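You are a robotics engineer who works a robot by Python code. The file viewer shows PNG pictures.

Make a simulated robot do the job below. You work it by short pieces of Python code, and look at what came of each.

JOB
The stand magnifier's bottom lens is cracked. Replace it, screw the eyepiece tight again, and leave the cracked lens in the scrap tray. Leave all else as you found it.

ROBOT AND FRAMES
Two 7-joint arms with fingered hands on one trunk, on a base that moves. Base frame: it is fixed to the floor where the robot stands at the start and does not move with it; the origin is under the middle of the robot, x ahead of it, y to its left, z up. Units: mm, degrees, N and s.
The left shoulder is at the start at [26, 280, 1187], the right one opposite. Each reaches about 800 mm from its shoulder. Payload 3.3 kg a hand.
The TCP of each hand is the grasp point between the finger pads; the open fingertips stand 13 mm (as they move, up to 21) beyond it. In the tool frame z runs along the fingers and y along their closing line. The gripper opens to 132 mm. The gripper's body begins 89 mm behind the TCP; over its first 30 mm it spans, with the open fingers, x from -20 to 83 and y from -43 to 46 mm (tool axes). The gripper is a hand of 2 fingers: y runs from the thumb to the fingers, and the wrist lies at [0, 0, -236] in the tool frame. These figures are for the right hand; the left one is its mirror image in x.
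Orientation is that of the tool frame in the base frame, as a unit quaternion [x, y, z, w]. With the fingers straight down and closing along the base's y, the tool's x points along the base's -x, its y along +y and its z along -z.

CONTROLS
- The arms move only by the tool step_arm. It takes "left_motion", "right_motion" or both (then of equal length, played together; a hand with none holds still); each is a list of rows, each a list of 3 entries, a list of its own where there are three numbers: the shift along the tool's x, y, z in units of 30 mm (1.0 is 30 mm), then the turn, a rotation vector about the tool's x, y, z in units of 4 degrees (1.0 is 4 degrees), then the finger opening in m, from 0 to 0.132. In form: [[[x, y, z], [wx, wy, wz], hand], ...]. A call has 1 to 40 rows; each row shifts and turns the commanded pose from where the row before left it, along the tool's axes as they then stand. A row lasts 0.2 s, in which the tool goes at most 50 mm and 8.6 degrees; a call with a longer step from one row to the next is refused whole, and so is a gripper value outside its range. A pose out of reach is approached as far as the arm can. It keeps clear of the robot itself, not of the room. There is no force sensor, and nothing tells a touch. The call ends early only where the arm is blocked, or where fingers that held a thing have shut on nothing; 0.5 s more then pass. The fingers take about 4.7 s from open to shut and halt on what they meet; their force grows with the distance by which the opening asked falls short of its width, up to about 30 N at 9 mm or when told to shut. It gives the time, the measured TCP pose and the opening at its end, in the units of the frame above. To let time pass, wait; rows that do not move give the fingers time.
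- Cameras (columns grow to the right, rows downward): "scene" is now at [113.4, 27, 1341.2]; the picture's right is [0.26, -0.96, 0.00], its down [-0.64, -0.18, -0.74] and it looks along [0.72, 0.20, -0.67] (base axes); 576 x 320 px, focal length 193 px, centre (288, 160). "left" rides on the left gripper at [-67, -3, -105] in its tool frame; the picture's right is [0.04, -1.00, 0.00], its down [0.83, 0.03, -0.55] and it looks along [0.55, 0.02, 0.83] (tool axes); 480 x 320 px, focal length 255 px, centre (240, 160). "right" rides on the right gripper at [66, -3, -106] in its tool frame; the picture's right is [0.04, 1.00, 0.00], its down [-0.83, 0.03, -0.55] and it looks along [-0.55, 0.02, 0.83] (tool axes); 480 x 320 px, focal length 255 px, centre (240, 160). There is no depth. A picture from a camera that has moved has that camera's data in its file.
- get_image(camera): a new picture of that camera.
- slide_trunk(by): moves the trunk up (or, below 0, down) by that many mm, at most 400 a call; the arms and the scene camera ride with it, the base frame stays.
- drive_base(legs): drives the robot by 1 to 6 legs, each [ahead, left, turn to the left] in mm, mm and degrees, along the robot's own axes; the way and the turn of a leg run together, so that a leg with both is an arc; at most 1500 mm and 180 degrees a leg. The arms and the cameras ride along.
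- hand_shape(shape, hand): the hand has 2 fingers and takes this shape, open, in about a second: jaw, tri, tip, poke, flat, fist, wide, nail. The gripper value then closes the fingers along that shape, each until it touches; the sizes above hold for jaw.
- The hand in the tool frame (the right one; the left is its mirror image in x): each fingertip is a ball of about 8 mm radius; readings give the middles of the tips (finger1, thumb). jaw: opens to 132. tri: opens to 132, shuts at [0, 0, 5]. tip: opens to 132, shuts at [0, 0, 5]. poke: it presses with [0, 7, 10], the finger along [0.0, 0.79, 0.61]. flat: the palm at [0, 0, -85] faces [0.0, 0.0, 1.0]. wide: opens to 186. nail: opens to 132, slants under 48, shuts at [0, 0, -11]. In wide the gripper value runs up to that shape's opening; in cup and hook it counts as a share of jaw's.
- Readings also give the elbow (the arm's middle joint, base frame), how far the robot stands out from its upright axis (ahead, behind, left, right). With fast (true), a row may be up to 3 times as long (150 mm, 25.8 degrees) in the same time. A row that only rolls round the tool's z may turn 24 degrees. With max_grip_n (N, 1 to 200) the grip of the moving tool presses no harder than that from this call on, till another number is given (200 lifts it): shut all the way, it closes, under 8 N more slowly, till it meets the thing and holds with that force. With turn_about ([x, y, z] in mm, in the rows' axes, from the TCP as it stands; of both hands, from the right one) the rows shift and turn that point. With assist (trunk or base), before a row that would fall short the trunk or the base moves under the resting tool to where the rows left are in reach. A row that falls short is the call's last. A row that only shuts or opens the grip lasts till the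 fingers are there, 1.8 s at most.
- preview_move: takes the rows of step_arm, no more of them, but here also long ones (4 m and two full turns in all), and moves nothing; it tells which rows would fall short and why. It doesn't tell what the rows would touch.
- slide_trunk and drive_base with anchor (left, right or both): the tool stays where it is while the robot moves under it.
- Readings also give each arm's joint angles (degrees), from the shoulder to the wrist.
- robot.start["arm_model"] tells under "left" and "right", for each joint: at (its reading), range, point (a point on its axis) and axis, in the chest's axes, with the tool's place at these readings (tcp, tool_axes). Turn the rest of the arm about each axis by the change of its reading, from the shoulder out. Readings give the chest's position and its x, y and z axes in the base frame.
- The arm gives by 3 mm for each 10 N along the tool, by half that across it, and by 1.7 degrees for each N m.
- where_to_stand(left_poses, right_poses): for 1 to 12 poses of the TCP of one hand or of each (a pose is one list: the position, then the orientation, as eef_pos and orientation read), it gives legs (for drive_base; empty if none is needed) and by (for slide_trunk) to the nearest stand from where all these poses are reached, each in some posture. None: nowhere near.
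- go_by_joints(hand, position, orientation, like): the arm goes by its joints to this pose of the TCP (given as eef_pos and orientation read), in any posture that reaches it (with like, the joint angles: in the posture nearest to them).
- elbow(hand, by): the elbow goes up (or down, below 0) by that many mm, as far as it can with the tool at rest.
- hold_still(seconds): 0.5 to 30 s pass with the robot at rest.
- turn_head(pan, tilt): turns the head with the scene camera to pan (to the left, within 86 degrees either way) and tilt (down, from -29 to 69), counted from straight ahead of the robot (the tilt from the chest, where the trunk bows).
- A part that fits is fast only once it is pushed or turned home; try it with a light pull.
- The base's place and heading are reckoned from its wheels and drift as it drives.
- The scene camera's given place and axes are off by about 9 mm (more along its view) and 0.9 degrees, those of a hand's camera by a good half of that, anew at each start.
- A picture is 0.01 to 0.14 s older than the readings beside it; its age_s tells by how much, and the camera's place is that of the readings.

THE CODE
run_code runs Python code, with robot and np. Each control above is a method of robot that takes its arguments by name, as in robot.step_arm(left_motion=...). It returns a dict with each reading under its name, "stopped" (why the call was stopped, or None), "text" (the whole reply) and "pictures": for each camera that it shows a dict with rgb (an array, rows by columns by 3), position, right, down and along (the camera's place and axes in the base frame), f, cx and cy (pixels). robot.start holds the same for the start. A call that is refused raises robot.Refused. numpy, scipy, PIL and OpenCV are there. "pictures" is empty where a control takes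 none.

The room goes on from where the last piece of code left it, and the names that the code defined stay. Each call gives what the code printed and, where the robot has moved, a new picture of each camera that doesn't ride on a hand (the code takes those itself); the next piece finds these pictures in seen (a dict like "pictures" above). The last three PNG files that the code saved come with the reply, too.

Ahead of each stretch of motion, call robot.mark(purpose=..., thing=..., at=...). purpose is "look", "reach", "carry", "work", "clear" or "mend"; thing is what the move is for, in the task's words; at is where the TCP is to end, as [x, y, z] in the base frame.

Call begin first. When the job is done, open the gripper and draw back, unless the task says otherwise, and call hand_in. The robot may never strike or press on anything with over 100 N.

Request:
begin()

```text
The code runs in /workdir/runs/start0.
time: 0.0
left_eef_pos: [396.6, 404.7, 1116.3]
left_orientation: [0.001, 1.0, 0.0, -0.001]
left_width: 132.0
left_shape: jaw
left_fingertips: [[0.6, 74.0, 6.0], [0.0, -74.9, 5.1]]
left_joint angles: [150.6, 31.5, -145.8, 81.9, -83.8, 48.4, -151.7]
left_elbow: [177.9, 418.7, 1393.7]
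right_eef_pos: [346.1, -12.2, 1124.7]
right_orientation: [0.0, 1.0, -0.001, 0.0]
right_width: 131.8
right_shape: jaw
right_fingertips: [[0.5, 73.7, 4.0], [0.8, -73.8, 4.8]]
right_joint angles: [141.1, -13.2, -106.2, 69.0, -83.8, 54.5, 78.0]
right_elbow: [211.8, -186.1, 1393.1]
trunk travel left (down, up): [-468.0, 292.0]
robot x, y, heading: [-0.4, -1.0, 0.1]
stands out: [489.0, 280.0, 496.0, 341.0]
chest position: [10.4, 1.8, 1187.5]
chest axes: [[0.9995, -0.0001, -0.0312], [0.0, 1.0, -0.0018], [0.0312, 0.0018, 0.9995]]
head pan, tilt: [15.3, 41.7]
at 0 s; pictures: scene
```

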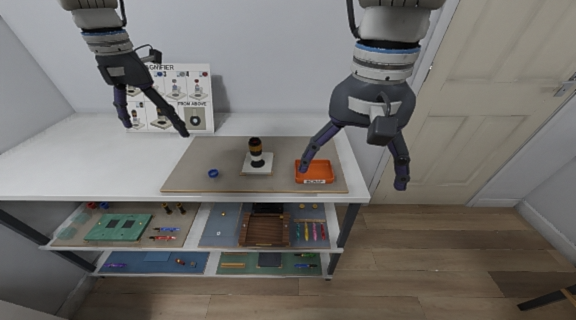

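```python
from PIL import Image
import json
def save(p,name,scale=2,box=None):
    im=Image.fromarray(np.asarray(p['rgb']).astype(np.uint8))
    if box: im=im.crop(box)
    im=im.resize((int(im.width*scale),int(im.height*scale)),Image.LANCZOS)
    im.save(name)
print(robot.start.keys())
P={}
for c in ['scene','left','right']:
    r=robot.get_image(camera=c)
    P[c]=r['pictures'][c]
    print({k:v for k,v in P[c].items() if k!='rgb'})
save(P['scene'],'s.png',6,(110,50,370,210))
save(P['left'],'l.png',3)
save(P['right'],'r.png',3)
print(robot.start['arm_model'])
```

```text
dict_keys(['stopped', 'text', 'time', 'left_eef_pos', 'left_orientation', 'left_width', 'left_shape', 'left_fingertips', 'left_joint angles', 'left_elbow', 'right_eef_pos', 'right_orientation', 'right_width', 'right_shape', 'right_fingertips', 'right_joint angles', 'right_elbow', 'trunk travel left (down, up)', 'robot x, y, heading', 'stands out', 'chest position', 'chest axes', 'head pan, tilt', 'pictures', 'arm_model'])
{'position': array([ 113.4,   27. , 1341.2]), 'right': array([ 2.633e-01, -9.647e-01,  8.000e-04]), 'down': array([-0.6446, -0.1765, -0.7439]), 'along': array([ 0.7178,  0.1953, -0.6683]), 'f': 193.4, 'cx': 288.0, 'cy': 160.0, 'age_s': 0.05}
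{'position': array([ 464.2,  402.1, 1222.4]), 'right': array([-0.0402, -0.9992,  0.0016]), 'down': array([-0.832 ,  0.0344,  0.5537]), 'along': array([-0.5532,  0.021 , -0.8327]), 'f': 255.3, 'cx': 240.0, 'cy': 160.0, 'age_s': 0.028}
{'position': array([ 280.2,  -15.2, 1229.5]), 'right': array([-0.0418,  0.9992, -0.0014]), 'down': array([0.8322, 0.0356, 0.5532]), 'along': array([ 0.5527,  0.0219, -0.8331]), 'f': 255.3, 'cx': 240.0, 'cy': 160.0, 'age_s': 0.048}
{'left': {'at': [150.6, 31.46, -145.84, 81.87, -83.85, 48.36, -151.72], 'range': [[-66.0, 170.0], [-23.0, 147.0], [-147.0, 147.0], [2.0, 144.0], [-84.0, 84.0], [-115.0, 115.0], [-172.0, 172.0]], 'point': [[15.8, 212.0, 1.3], [15.8, 278.1, 1.4], [52.2, 323.6, 66.5], [161.5, 416.1, 214.3], [351.0, 353.4, 227.5], [377.6, 400.1, 181.4], [379.4, 400.3, 126.5]], 'axis': [[0.0001, -1.0, -0.0018], [-0.8729, -0.0009, 0.4878], [-0.4161, -0.5206, -0.7455], [0.2794, 0.707, -0.6496], [-0.2896, -0.583, -0.7591], [-0.8802, 0.4737, -0.028], [-0.0333, -0.0028, 0.9994]], 'slides': [False, False, False, False, False, False, False], 'tcp': [385.4, 400.8, -54.8], 'tool_axes': [[-0.9994, -0.0001, -0.0333], [-0.0002, 1.0, 0.0028], [0.0333, 0.0028, -0.9994]]}, 'right': {'at': [141.05, -13.21, -106.24, 69.05, -83.83, 54.5, 78.03], 'range': [[-66.0, 170.0], [-23.0, 147.0], [-147.0, 147.0], [2.0, 144.0], [-84.0, 84.0], [-115.0, 115.0], [-172.0, 172.0]], 'point': [[15.8, -216.3, 0.5], [15.9, -282.4, 0.4], [69.1, -262.5, 66.7], [195.6, -189.7, 211.8], [269.0, -4.2, 225.5], [326.7, -16.0, 186.3], [328.6, -15.8, 131.3]], 'axis': [[0.0001, -1.0, -0.0018], [0.7799, 0.0012, -0.6259], [0.6093, 0.2271, 0.7597], [-0.7888, 0.2713, 0.5515], [0.5401, -0.1224, 0.8326], [0.2069, 0.9783, 0.0096], [0.0339, 0.0026, -0.9994]], 'slides': [False, False, False, False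, False, False, False], 'tcp': [334.7, -15.4, -49.9], 'tool_axes': [[-0.9994, -0.0003, -0.0339], [-0.0004, 1.0, 0.0026], [0.0339, 0.0026, -0.9994]]}}
at 0 s; pictures: s.png, l.png, r.png
```

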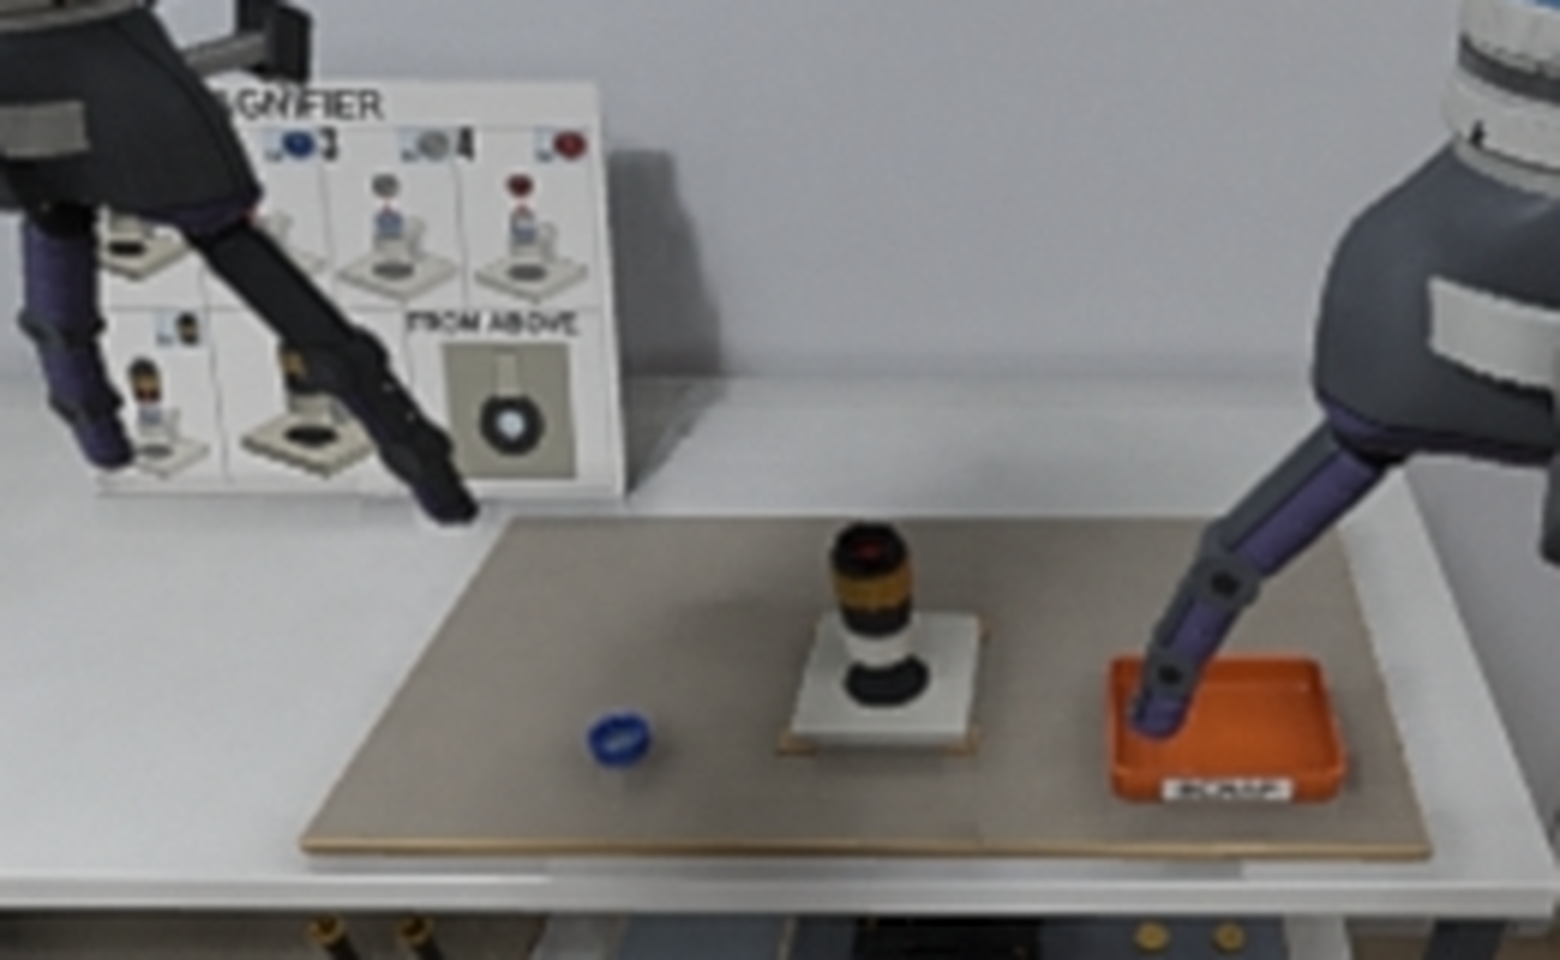

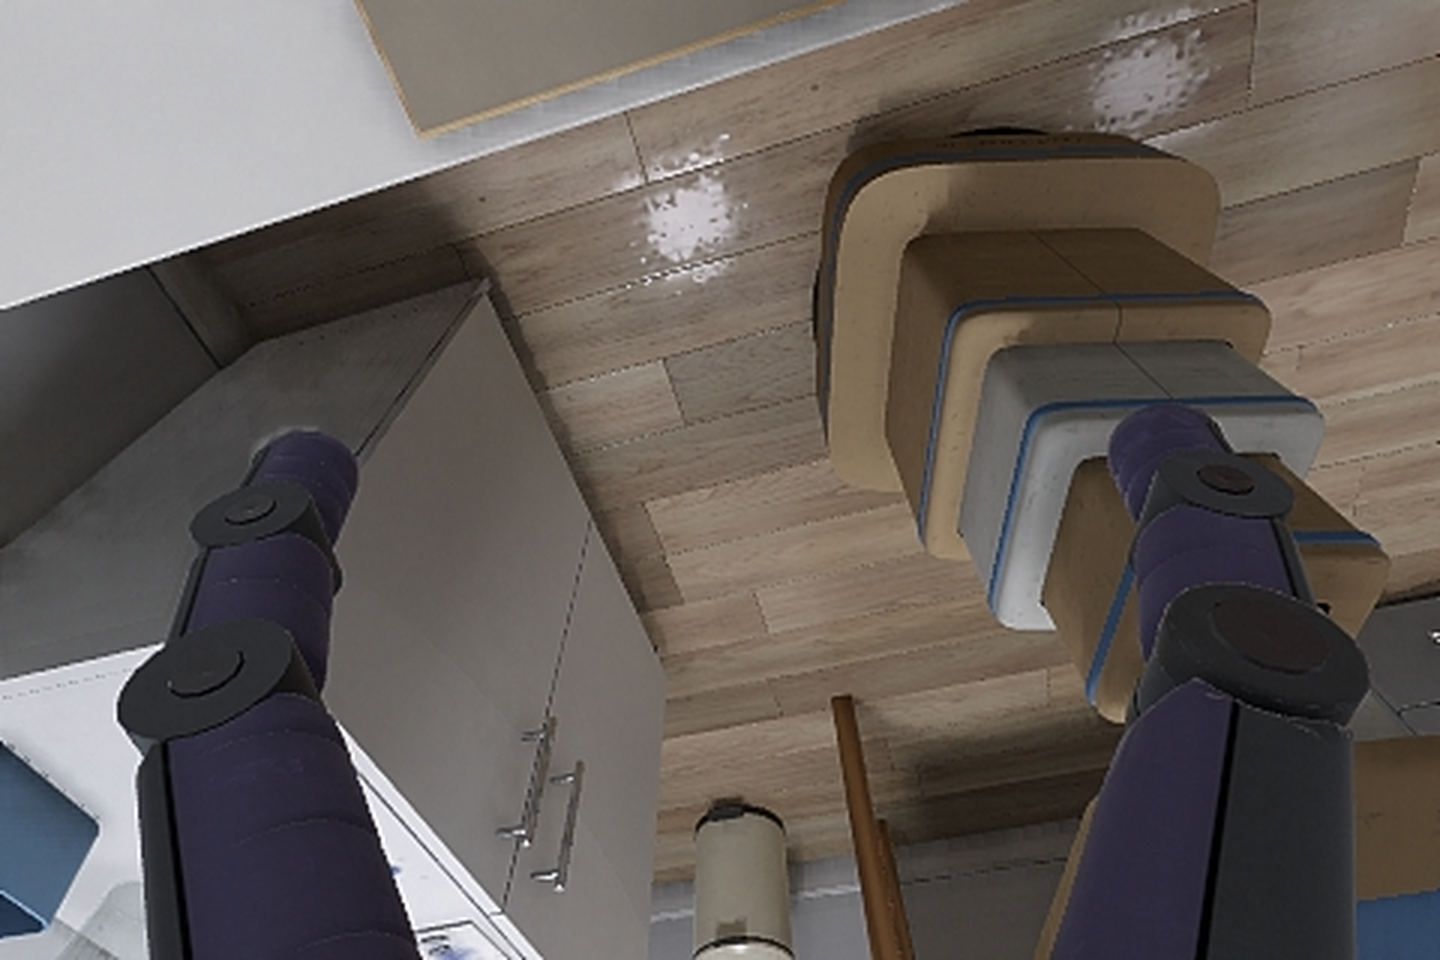

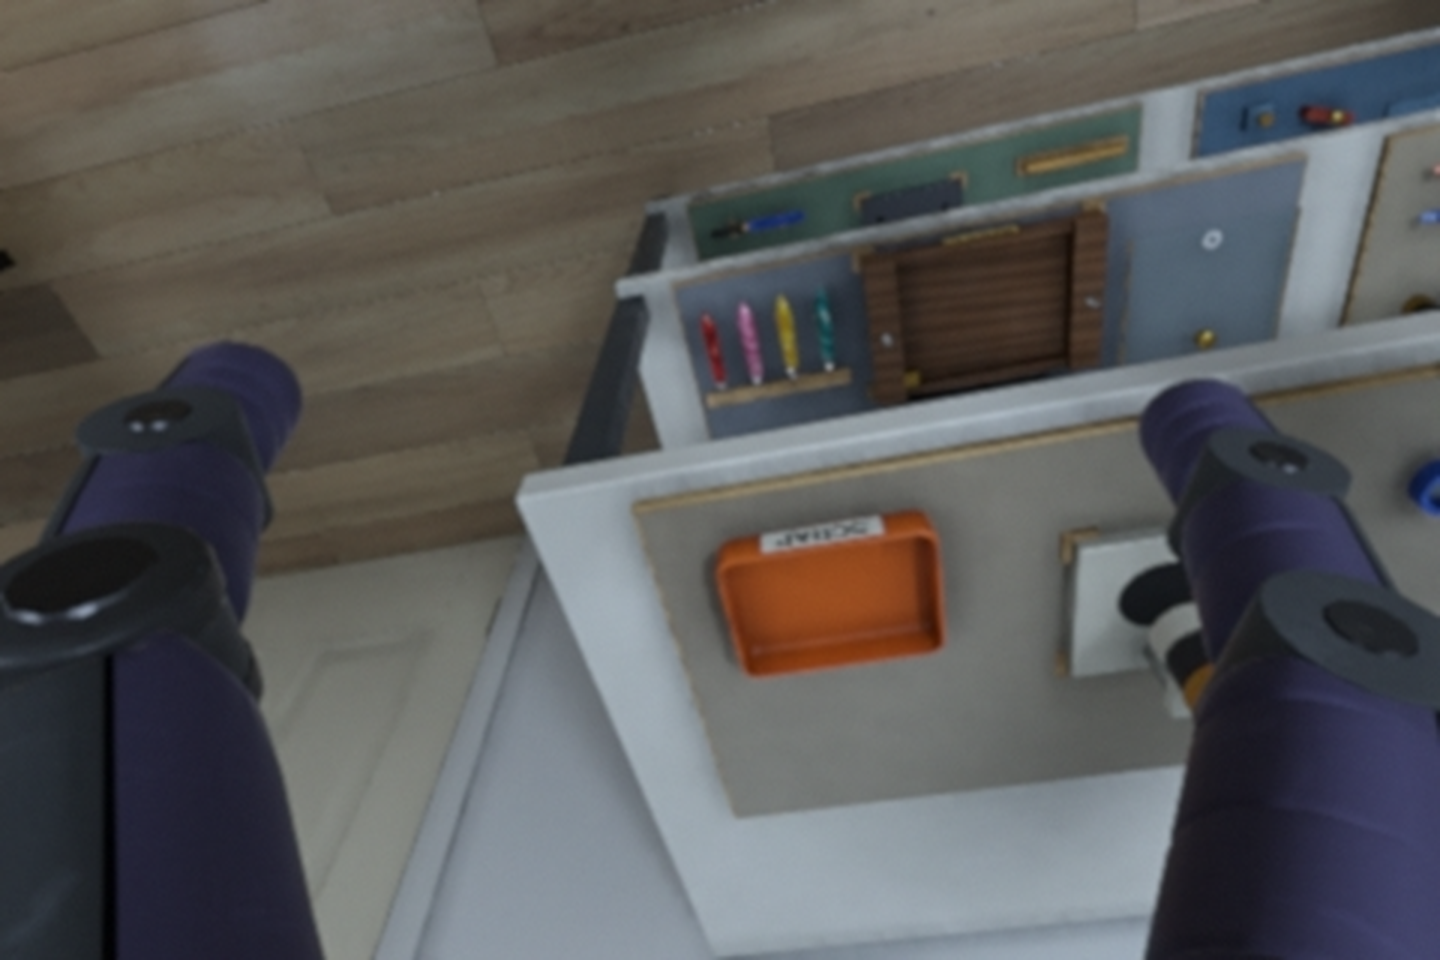

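```python
from scipy.spatial.transform import Rotation as Rot
def ray(p,u,v):
    d=np.array(p['along'])+np.array(p['right'])*(u-p['cx'])/p['f']+np.array(p['down'])*(v-p['cy'])/p['f']
    return np.array(p['position'],float),d/np.linalg.norm(d)
def tri(*obs):
    A=np.zeros((3,3));b=np.zeros(3);R=[]
    for p,u,v in obs:
        o,d=ray(p,u,v);M=np.eye(3)-np.outer(d,d);A+=M;b+=M@o;R.append((o,M))
    x=np.linalg.solve(A,b)
    return x.round(1),[round(float(np.linalg.norm(M@(x-o))),1) for o,M in R]
def onz(p,u,v,z):
    o,d=ray(p,u,v);return (o+d*(z-o[2])/d[2]).round(1)
def proj(p,X):
    q=np.array(X,float)-p['position'];z=q@p['along']
    return np.array([p['cx']+p['f']*(q@p['right'])/z,p['cy']+p['f']*(q@p['down'])/z])
S=P['scene'];R_=P['right'];L_=P['left']
def s6(x,y):return (S,110+x/6,50+y/6)
def r3(x,y):return (R_,x/3,y/3)
def l3(x,y):return (L_,x/3,y/3)
print('mat near right',tri(s6(1430,850),r3(637,510)))
print('mat near left',tri(s6(303,846),l3(421,135)))
print('table corner',tri(s6(1558,885),r3(520,498)))
print('tray far left',tri(s6(1112,660),r3(942,652)))
print('base near right',tri(s6(968,732),r3(1074,547)))
print('base far right',tri(s6(980,615),r3(1072,675)))
print('lens',tri(s6(620,735),r3(1440,488)))
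for n,xy in dict(lens=(620,745),mfl=(513,518),mfr=(1330,518),cardbr=(625,497),cardbl=(97,495),bnl=(792,732),bfl=(820,615)).items():
    print(n,onz(*s6(*xy),850))
save(S,'s.png',10,(120,55,225,140))
save(S,'s2.png',14,(200,125,290,190))
```

```text
mat near right (array([591.6, -62.8, 799. ]), [2.9, 2.9])
mat near left (array([402.8, 549.1, 826.1]), [2.7, 2.7])
table corner (array([ 599.4, -144.3,  780.7]), [1.3, 1.3])
tray far left (array([634.1, 141. , 873.6]), [7.9, 7.9])
base near right (array([559.4, 209.6, 861. ]), [4.5, 4.5])
base far right (array([651.7, 231.2, 874.5]), [7.2, 7.2])
lens (array([504.9, 404.1, 862.2]), [6.2, 6.2])
lens [499.9 403.9 850. ]
mfl [683.8 603.8 850. ]
mfr [842.1  26.2 850. ]
cardbr [729.7 539.3 850. ]
cardbl [627.2 923.3 850. ]
bnl [536.2 311.4 850. ]
bfl [640.6 340.6 850. ]
at 0 s; pictures: s.png, s2.png
```

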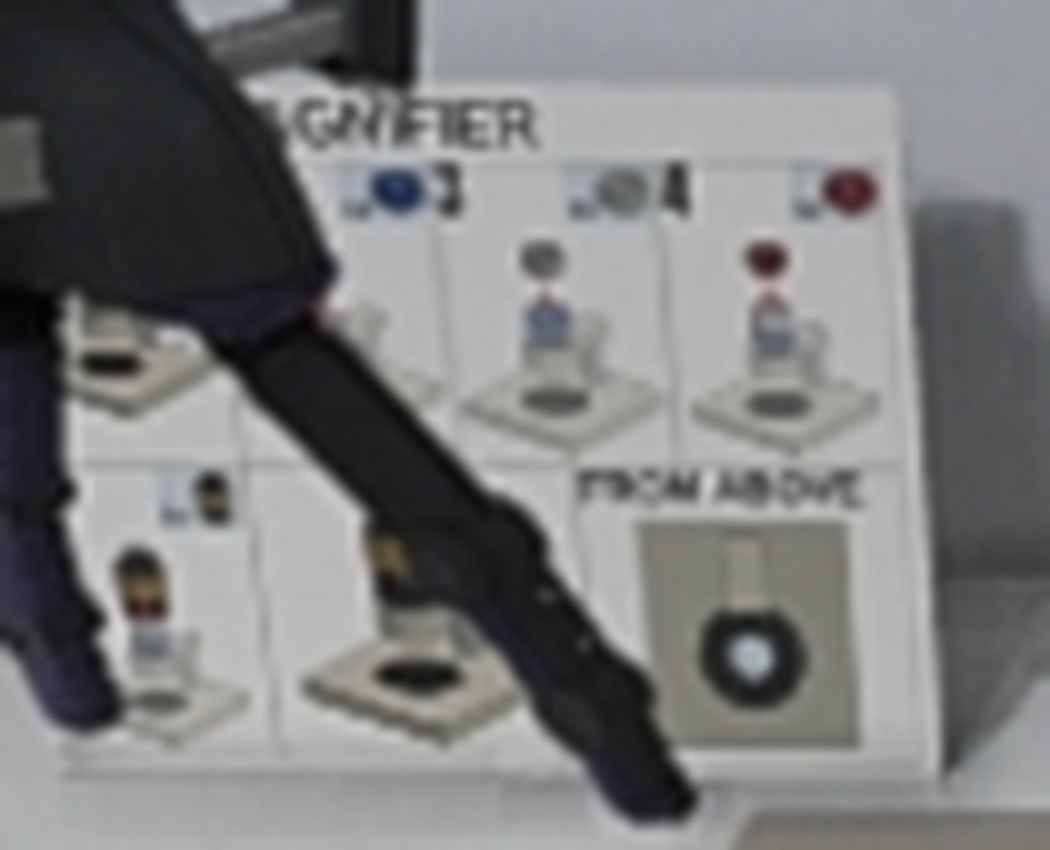

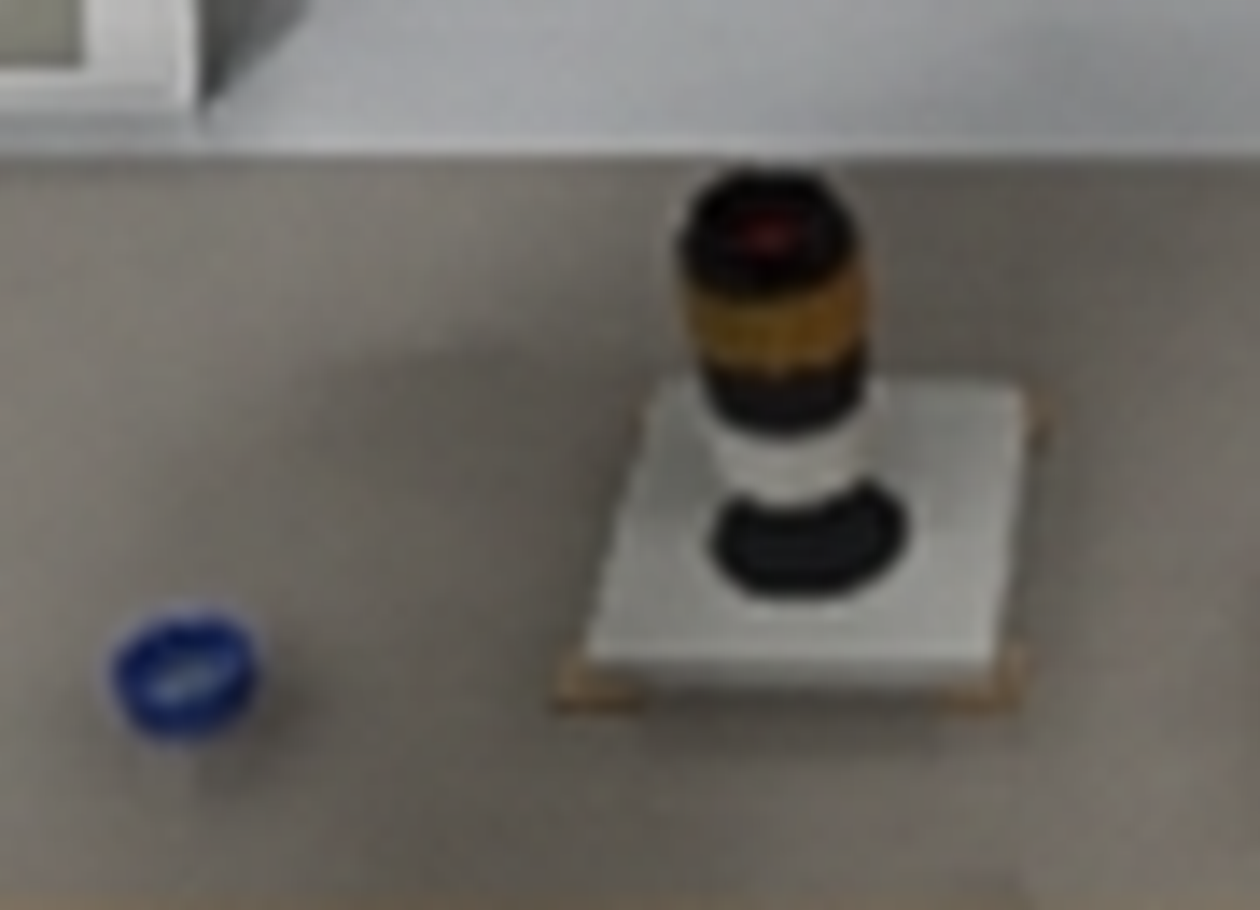

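```python
from scipy.optimize import least_squares
AM=robot.start['arm_model']
def fk(hand,q):
    m=AM[hand];R=np.eye(3);t=np.zeros(3);pts=[]
    for i in range(7):
        a=np.array(m['axis'][i]);a/=np.linalg.norm(a);p=np.array(m['point'][i])
        pts.append(R@p+t)
        Ri=Rot.from_rotvec(a*np.radians(q[i]-m['at'][i])).as_matrix()
        t=R@(p-Ri@p)+t;R=R@Ri
    return R@np.array(m['tcp'])+t, R@np.array(m['tool_axes']).T, pts
for h in ['left','right']:
    for e in [2,30,60,90]:
        q=list(AM[h]['at']);q[3]=e
        p,R,pts=fk(h,q);print(h,e,np.linalg.norm(pts[5]-pts[1]).round())
for n,xy in dict(lens=(620,750),mnl=(303,846),mnr=(1430,850),mfl=(513,518),cardbr=(625,497),cardbl=(97,495),bnl=(792,745),bnr=(968,745),te1=(0,880),te2=(1558,885),traynl=(1115,800),traynr=(1335,800)).items():
    print(n,onz(*s6(*xy),826))
print('disc',onz(*s6(886,680),842))
for xy in [(0,308),(960,0),(421,135),(845,0),(357,0)]: print(onz(*l3(*xy),826))
for xy in [(520,498),(1440,330),(637,510),(1440,372),(735,815)]: print('r',onz(*r3(*xy),826))
for xy in [(1000,135),(850,170),(815,300)]: print('base',onz(*l3(*xy),150))
print(robot.where_to_stand(left_poses=[[620,280,950,0,1,0,0],[520,420,835,0,1,0,0],[650,80,840,0,1,0,0]],right_poses=[[620,280,950,0,1,0,0],[620,280,1050,0,1,0,0]])['text'])
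print(robot.where_to_stand(left_poses=[[620,280,950,0,1,0,0],[520,420,835,0,1,0,0],[650,80,840,0,1,0,0]])['text'])
```

```text
left 2 503.0
left 30 500.0
left 60 466.0
left 90 402.0
right 2 503.0
right 30 500.0
right 60 466.0
right 90 402.0
lens [515. 420. 826.]
mnl [401.6 552.  826. ]
mnr [566.3 -60.8 826. ]
mfl [711.6 632.  826. ]
cardbr [759.9 564.4 826. ]
cardbl [652.3 967.1 826. ]
bnl [546.6 320.5 826. ]
bnr [575.2 216.2 826. ]
te1 [338.1 694.6 826. ]
te2 [ 560.  -129.2  826. ]
traynl [555.7 118.7 826. ]
traynr [589.7  -5.6 826. ]
disc [601.  278.8 842. ]
[328.3 796.  826. ]
[449.3 296.7 826. ]
[404.6 546.9 826. ]
[451.3 347.1 826. ]
[459.9 560.9 826. ]
r [ 567.3 -132.4  826. ]
r [430.2 393.2 826. ]
r [573.6 -57.5 826. ]
r [455.3 407.7 826. ]
r [905.3  23.7 826. ]
base [272.7  45.4 150. ]
base [237.6 237.1 150. ]
base [ 60.2 278.4 150. ]
legs: None
by: None
legs: [[225.0, -75.0, 0.0]]
by: 0.0
at 0 s; pictures: scene
```

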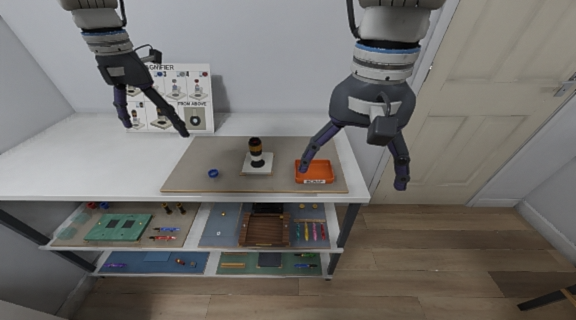

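```python
CH=np.array(robot.start['chest axes']).T
def Rdown(yaw): return Rot.from_euler('z',yaw,degrees=True).as_matrix()@np.diag([-1.,1,-1])
def ik(hand,pos,R,chest,q0=None,CH=CH):
    m=AM[hand];rg=np.array(m['range']);mid=rg.mean(1);half=(rg[:,1]-rg[:,0])/2
    pc=CH.T@(np.array(pos)-chest);Rc=CH.T@R
    def f(q):
        p,Rq,_=fk(hand,q)
        w=((q-mid)/half)**5;w[6]=0
        return np.r_[p-pc,300*(Rq[:,2]-Rc[:,2]),1.0*w]
    q0=np.clip(np.array(m['at']) if q0 is None else q0,rg[:,0]+1,rg[:,1]-1)
    s=least_squares(f,q0,bounds=(rg[:,0],rg[:,1]))
    p,Rq,pts=fk(hand,s.x)
    d=Rot.from_matrix(Rc@Rq.T).as_rotvec(degrees=True)[2]
    q=s.x.copy();q[6]+=d
    return q.round(),round(np.linalg.norm(s.fun[:6]),1),(CH@pts[3]+chest).round()
for bx,by in [(200,-60)]:
  for dz in [-80,0,80,160]:
    ch=np.array([10.4+bx,1.8+by,1187.5+dz]);print(bx,by,dz)
    for pos in [[601,279,950],[601,279,1050],[601,279,900],[515,420,835],[610,75,840],[620,400,835]]:
        print('  ',pos,*ik('left',pos,Rdown(0),ch))
```

```text
200 -60 -80
   [601, 279, 950] [ 139.   36. -133.   98.  -73.   35. -127.] 0.0 [ 410.  372. 1277.]
   [601, 279, 1050] [ 151.   24. -144.   85.  -77.   54. -139.] 0.0 [ 383.  322. 1333.]
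   [601, 279, 900] [ 130.   39. -130.  101.  -71.   26. -124.] 0.0 [ 425.  386. 1244.]
   [515, 420, 835] [ 133.   71. -136.  108.  -80.   10. -147.] 0.0 [ 326.  488. 1169.]
   [610, 75, 840] [ 115.    9. -119.   91.  -64.   23.  -98.] 0.0 [ 499.  239. 1212.]
   [620, 400, 835] [ 118.   49. -130.   80.  -73.   20. -152.] 0.0 [ 420.  426. 1182.]
200 -60 0
   [601, 279, 950] [ 125.   40. -128.  101.  -71.   21.  236.] 0.0 [ 433.  391. 1303.]
   [601, 279, 1050] [ 142.   34. -135.   96.  -74.   38. -128.] 0.0 [ 404.  365. 1369.]
   [601, 279, 900] [ 115.   42. -125.  100.  -69.   14. -124.] 0.0 [ 446.  397. 1267.]
   [515, 420, 835] [ 106.   72. -120.  104.  -73.    0. -150.] 0.0 [ 337.  490. 1201.]
   [610, 75, 840] [ 102.    8. -118.   86.  -64.   11. -102.] 0.0 [ 516.  237. 1225.]
   [620, 400, 835] [ 101.   51. -120.   76.  -69.   11. -154.] 0.0 [ 430.  429. 1206.]
200 -60 80
   [601, 279, 950] [ 109.   42. -122.   99.  -68.   10. -125.] 0.0 [ 451.  398. 1324.]
   [601, 279, 1050] [ 129.   39. -129.  101.  -71.   25.  236.] 0.0 [ 428.  388. 1397.]
   [601, 279, 900] [  99.   42. -118.   94.  -66.    4. -129.] 0.0 [ 458.  397. 1284.]
   [515, 420, 835] [  79.   70. -105.   95.  -64.   -6. -156.] 0.0 [ 349.  483. 1233.]
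   [610, 75, 840] [  87.    7. -115.   75.  -64.    2. -110.] 0.0 [ 517.  230. 1233.]
   [620, 400, 835] [  83.   48. -110.   65.  -64.    6. -161.] 0.0 [ 438.  417. 1226.]
200 -60 160
   [601, 279, 950] [  93.   42. -116.   91.  -65.    0. -131.] 0.0 [ 461.  395. 1340.]
   [601, 279, 1050] [ 113.   42. -124.  100.  -69.   13. -125.] 0.0 [ 448.  397. 1419.]
   [601, 279, 900] [  82.   40. -110.   83.  -63.   -4. -137.] 0.0 [ 461.  387. 1299.]
   [515, 420, 835] [  57.   62.  -92.   80.  -55.  -10. -165.] 0.0 [ 358.  465. 1257.]
   [610, 75, 840] [  71.    4. -108.   56.  -63.   -6. -126.] 0.0 [ 498.  212. 1239.]
   [620, 400, 835] [  67.   39.  -99.   43.  -59.    4. -173.] 0.0 [ 447.  380. 1242.]
at 0 s; pictures: none, as the robot has not moved
```

```python
robot.mark(purpose='reach',thing='stand magnifier',at=[597,345,1116])
r=robot.drive_base(legs=[[200,-60,0]]);print(r['stopped'])
r=robot.turn_head(pan=42,tilt=45);print(r['text'])
last=r
S1=robot.get_image(camera='scene')['pictures']['scene']
L1=robot.get_image(camera='left')['pictures']['left']
R1=robot.get_image(camera='right')['pictures']['right']
save(S1,'s.png',3);save(L1,'l.png',3);save(R1,'r.png',2)
```

```text
None
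time: 4.6
left_eef_pos: [593.8, 345.2, 1116.9]
left_orientation: [0.002, 1.0, -0.001, -0.001]
left_width: 132.0
left_shape: jaw
left_fingertips: [[0.6, 74.0, 6.0], [0.0, -74.9, 5.1]]
left_joint angles: [150.5, 31.4, -145.9, 81.8, -83.9, 48.4, -151.8]
left_elbow: [377.4, 358.1, 1394.3]
right_eef_pos: [542.8, -70.5, 1125.0]
right_orientation: [0.002, 1.0, -0.001, -0.002]
right_width: 131.8
right_shape: jaw
right_fingertips: [[0.5, 73.7, 4.0], [0.8, -73.8, 4.8]]
right_joint angles: [147.9, -12.4, -116.5, 76.7, -63.3, 62.0, 91.0]
right_elbow: [388.7, -252.1, 1411.7]
trunk travel left (down, up): [-469.0, 292.0]
robot x, y, heading: [196.9, -59.1, -0.0]
stands out: [489.0, 308.0, 496.0, 340.0]
chest position: [206.6, -54.9, 1186.3]
chest axes: [[0.9995, -0.0035, -0.031], [0.0035, 1.0, -0.0018], [0.031, 0.0017, 0.9995]]
head pan, tilt: [42.1, 45.1]
at 5 s; pictures: scene, s.png, l.png, r.png
```

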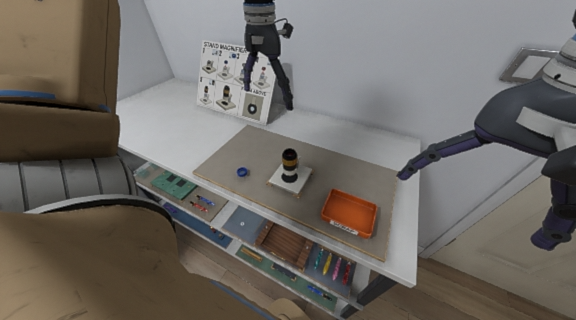

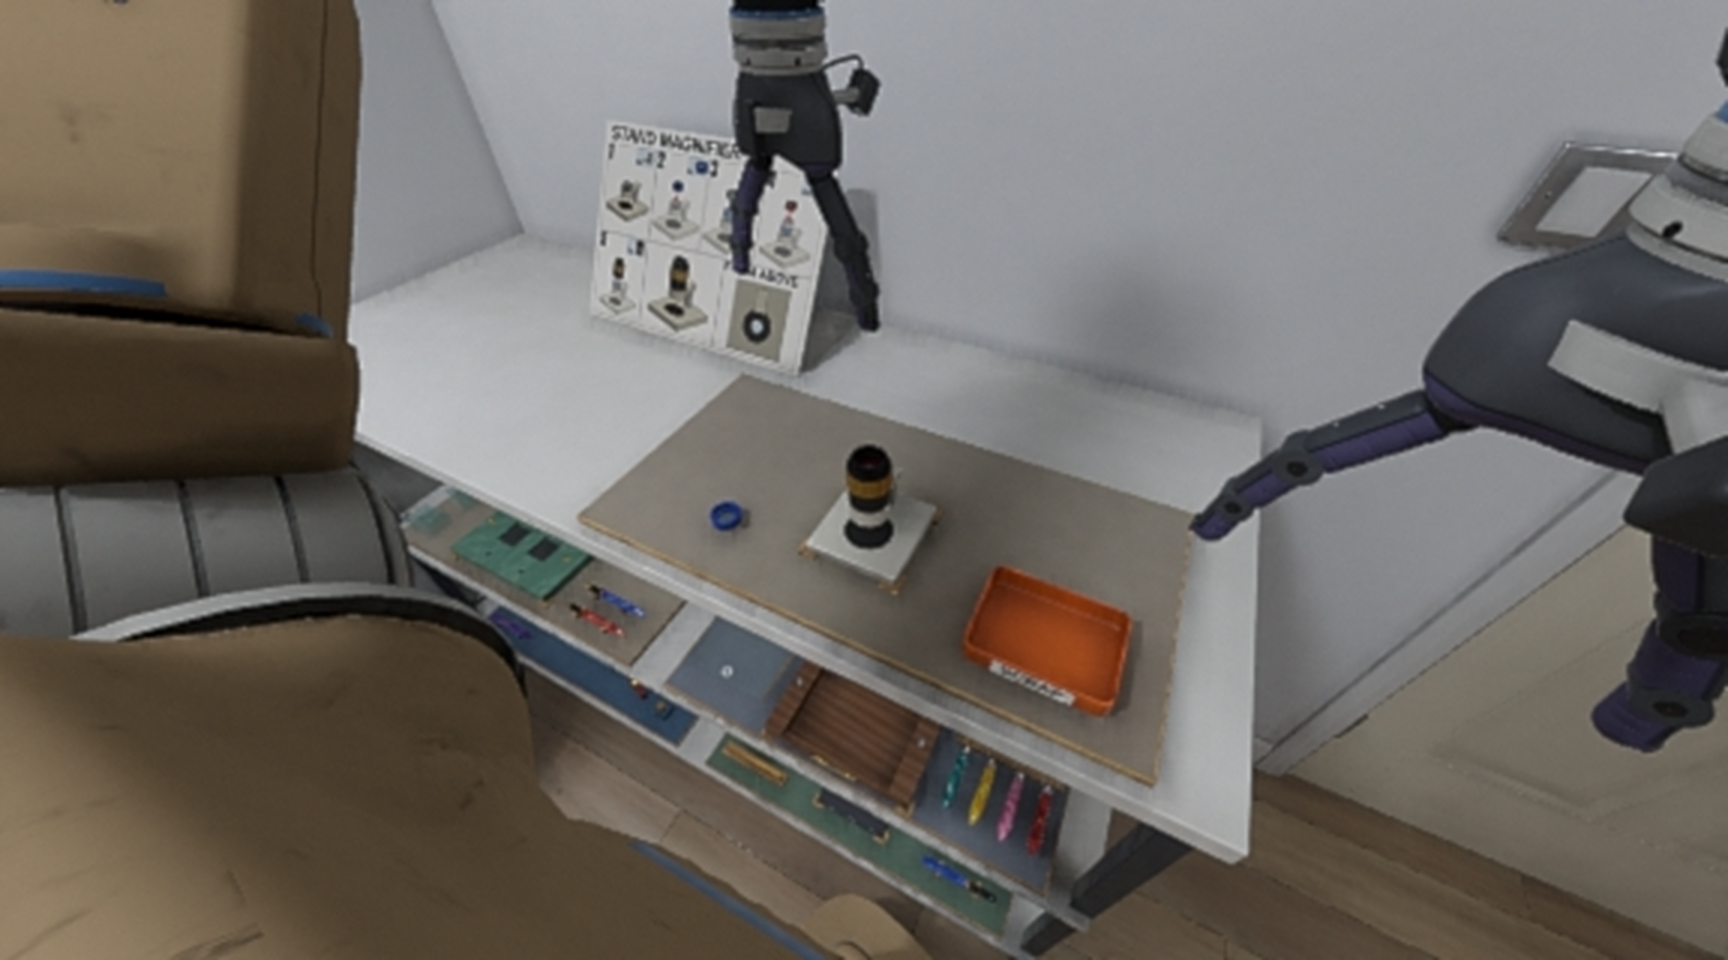

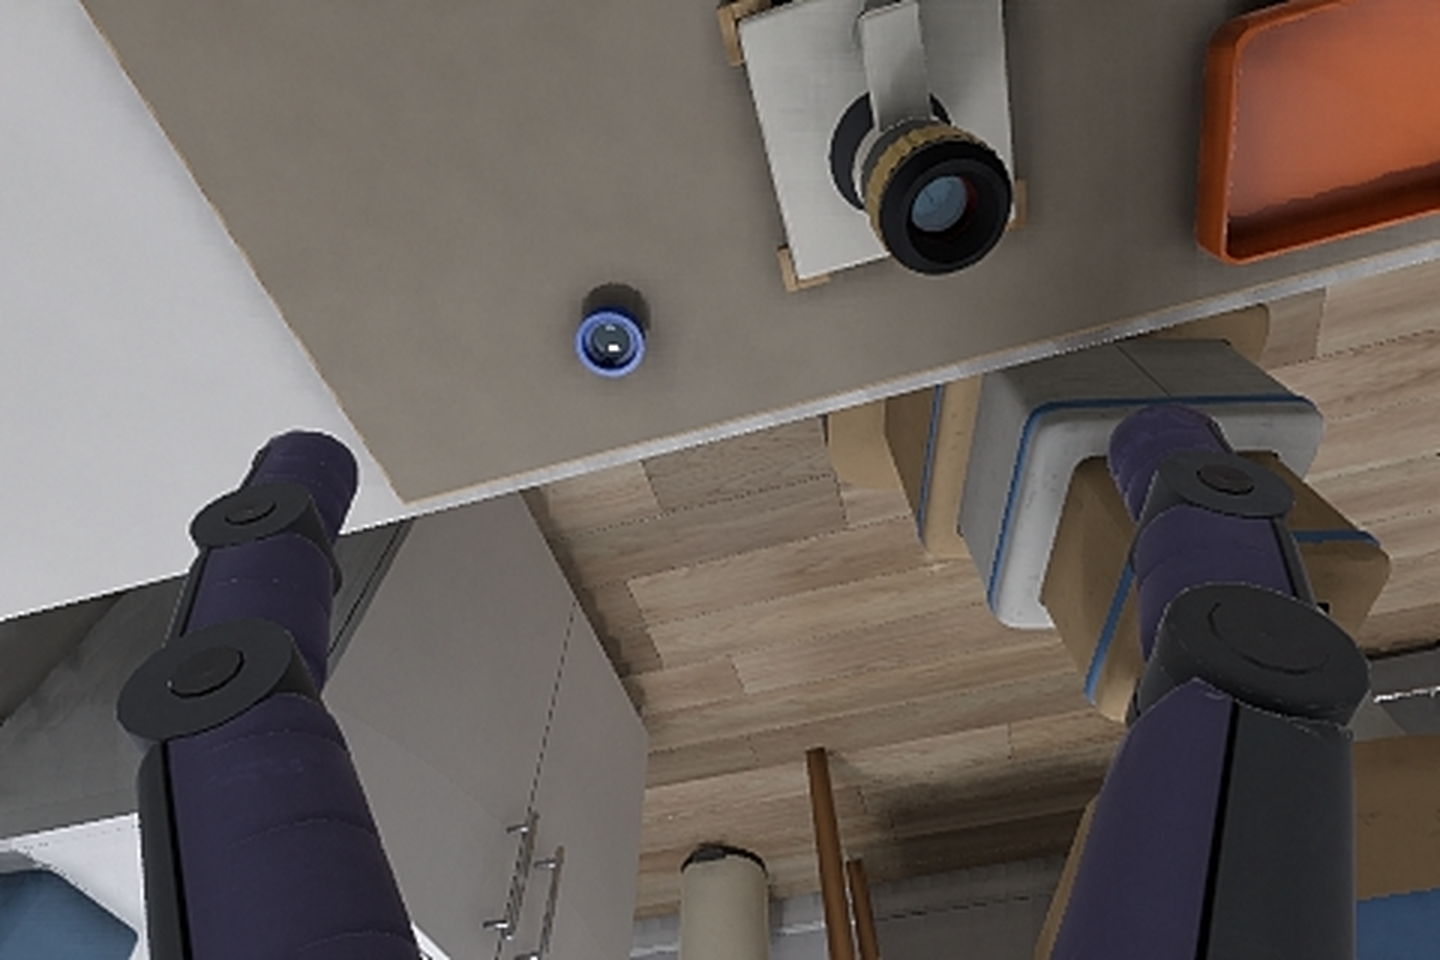

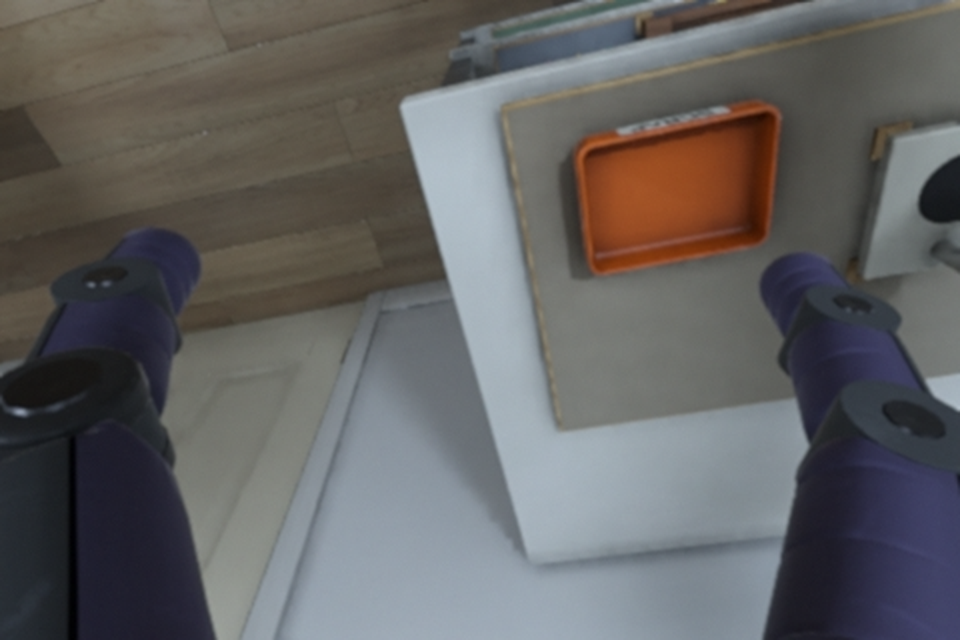

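```python
def grab(c,n=4):
    ps=[robot.get_image(camera=c)['pictures'][c] for _ in range(n)]
    p=dict(ps[-1]);p['rgb']=np.mean([np.asarray(q['rgb'],float) for q in ps],0)
    return p
S1=grab('scene',6);L1=grab('left',4)
save(S1,'s.png',12,(190,35,290,130))
save(S1,'s2.png',14,(230,140,325,205))
save(L1,'l.png',8,(180,0,350,135))
print({k:v for k,v in S1.items() if k!='rgb'});print({k:v for k,v in L1.items() if k!='rgb'})
```

```text
{'position': array([ 286.9,    5. , 1336.2]), 'right': array([ 0.6674, -0.7447, -0.001 ]), 'down': array([-0.5295, -0.4737, -0.7037]), 'along': array([ 0.5236,  0.4702, -0.7105]), 'f': 193.4, 'cx': 288.0, 'cy': 160.0, 'age_s': 0.032}
{'position': array([ 662.8,  342.6, 1222.3]), 'right': array([-0.046 , -0.9989,  0.0026]), 'down': array([-0.8316,  0.0398,  0.5539]), 'along': array([-0.5534,  0.0233, -0.8326]), 'f': 255.3, 'cx': 240.0, 'cy': 160.0, 'age_s': 0.044}
at 5 s; pictures: s.png, s2.png, l.png
```

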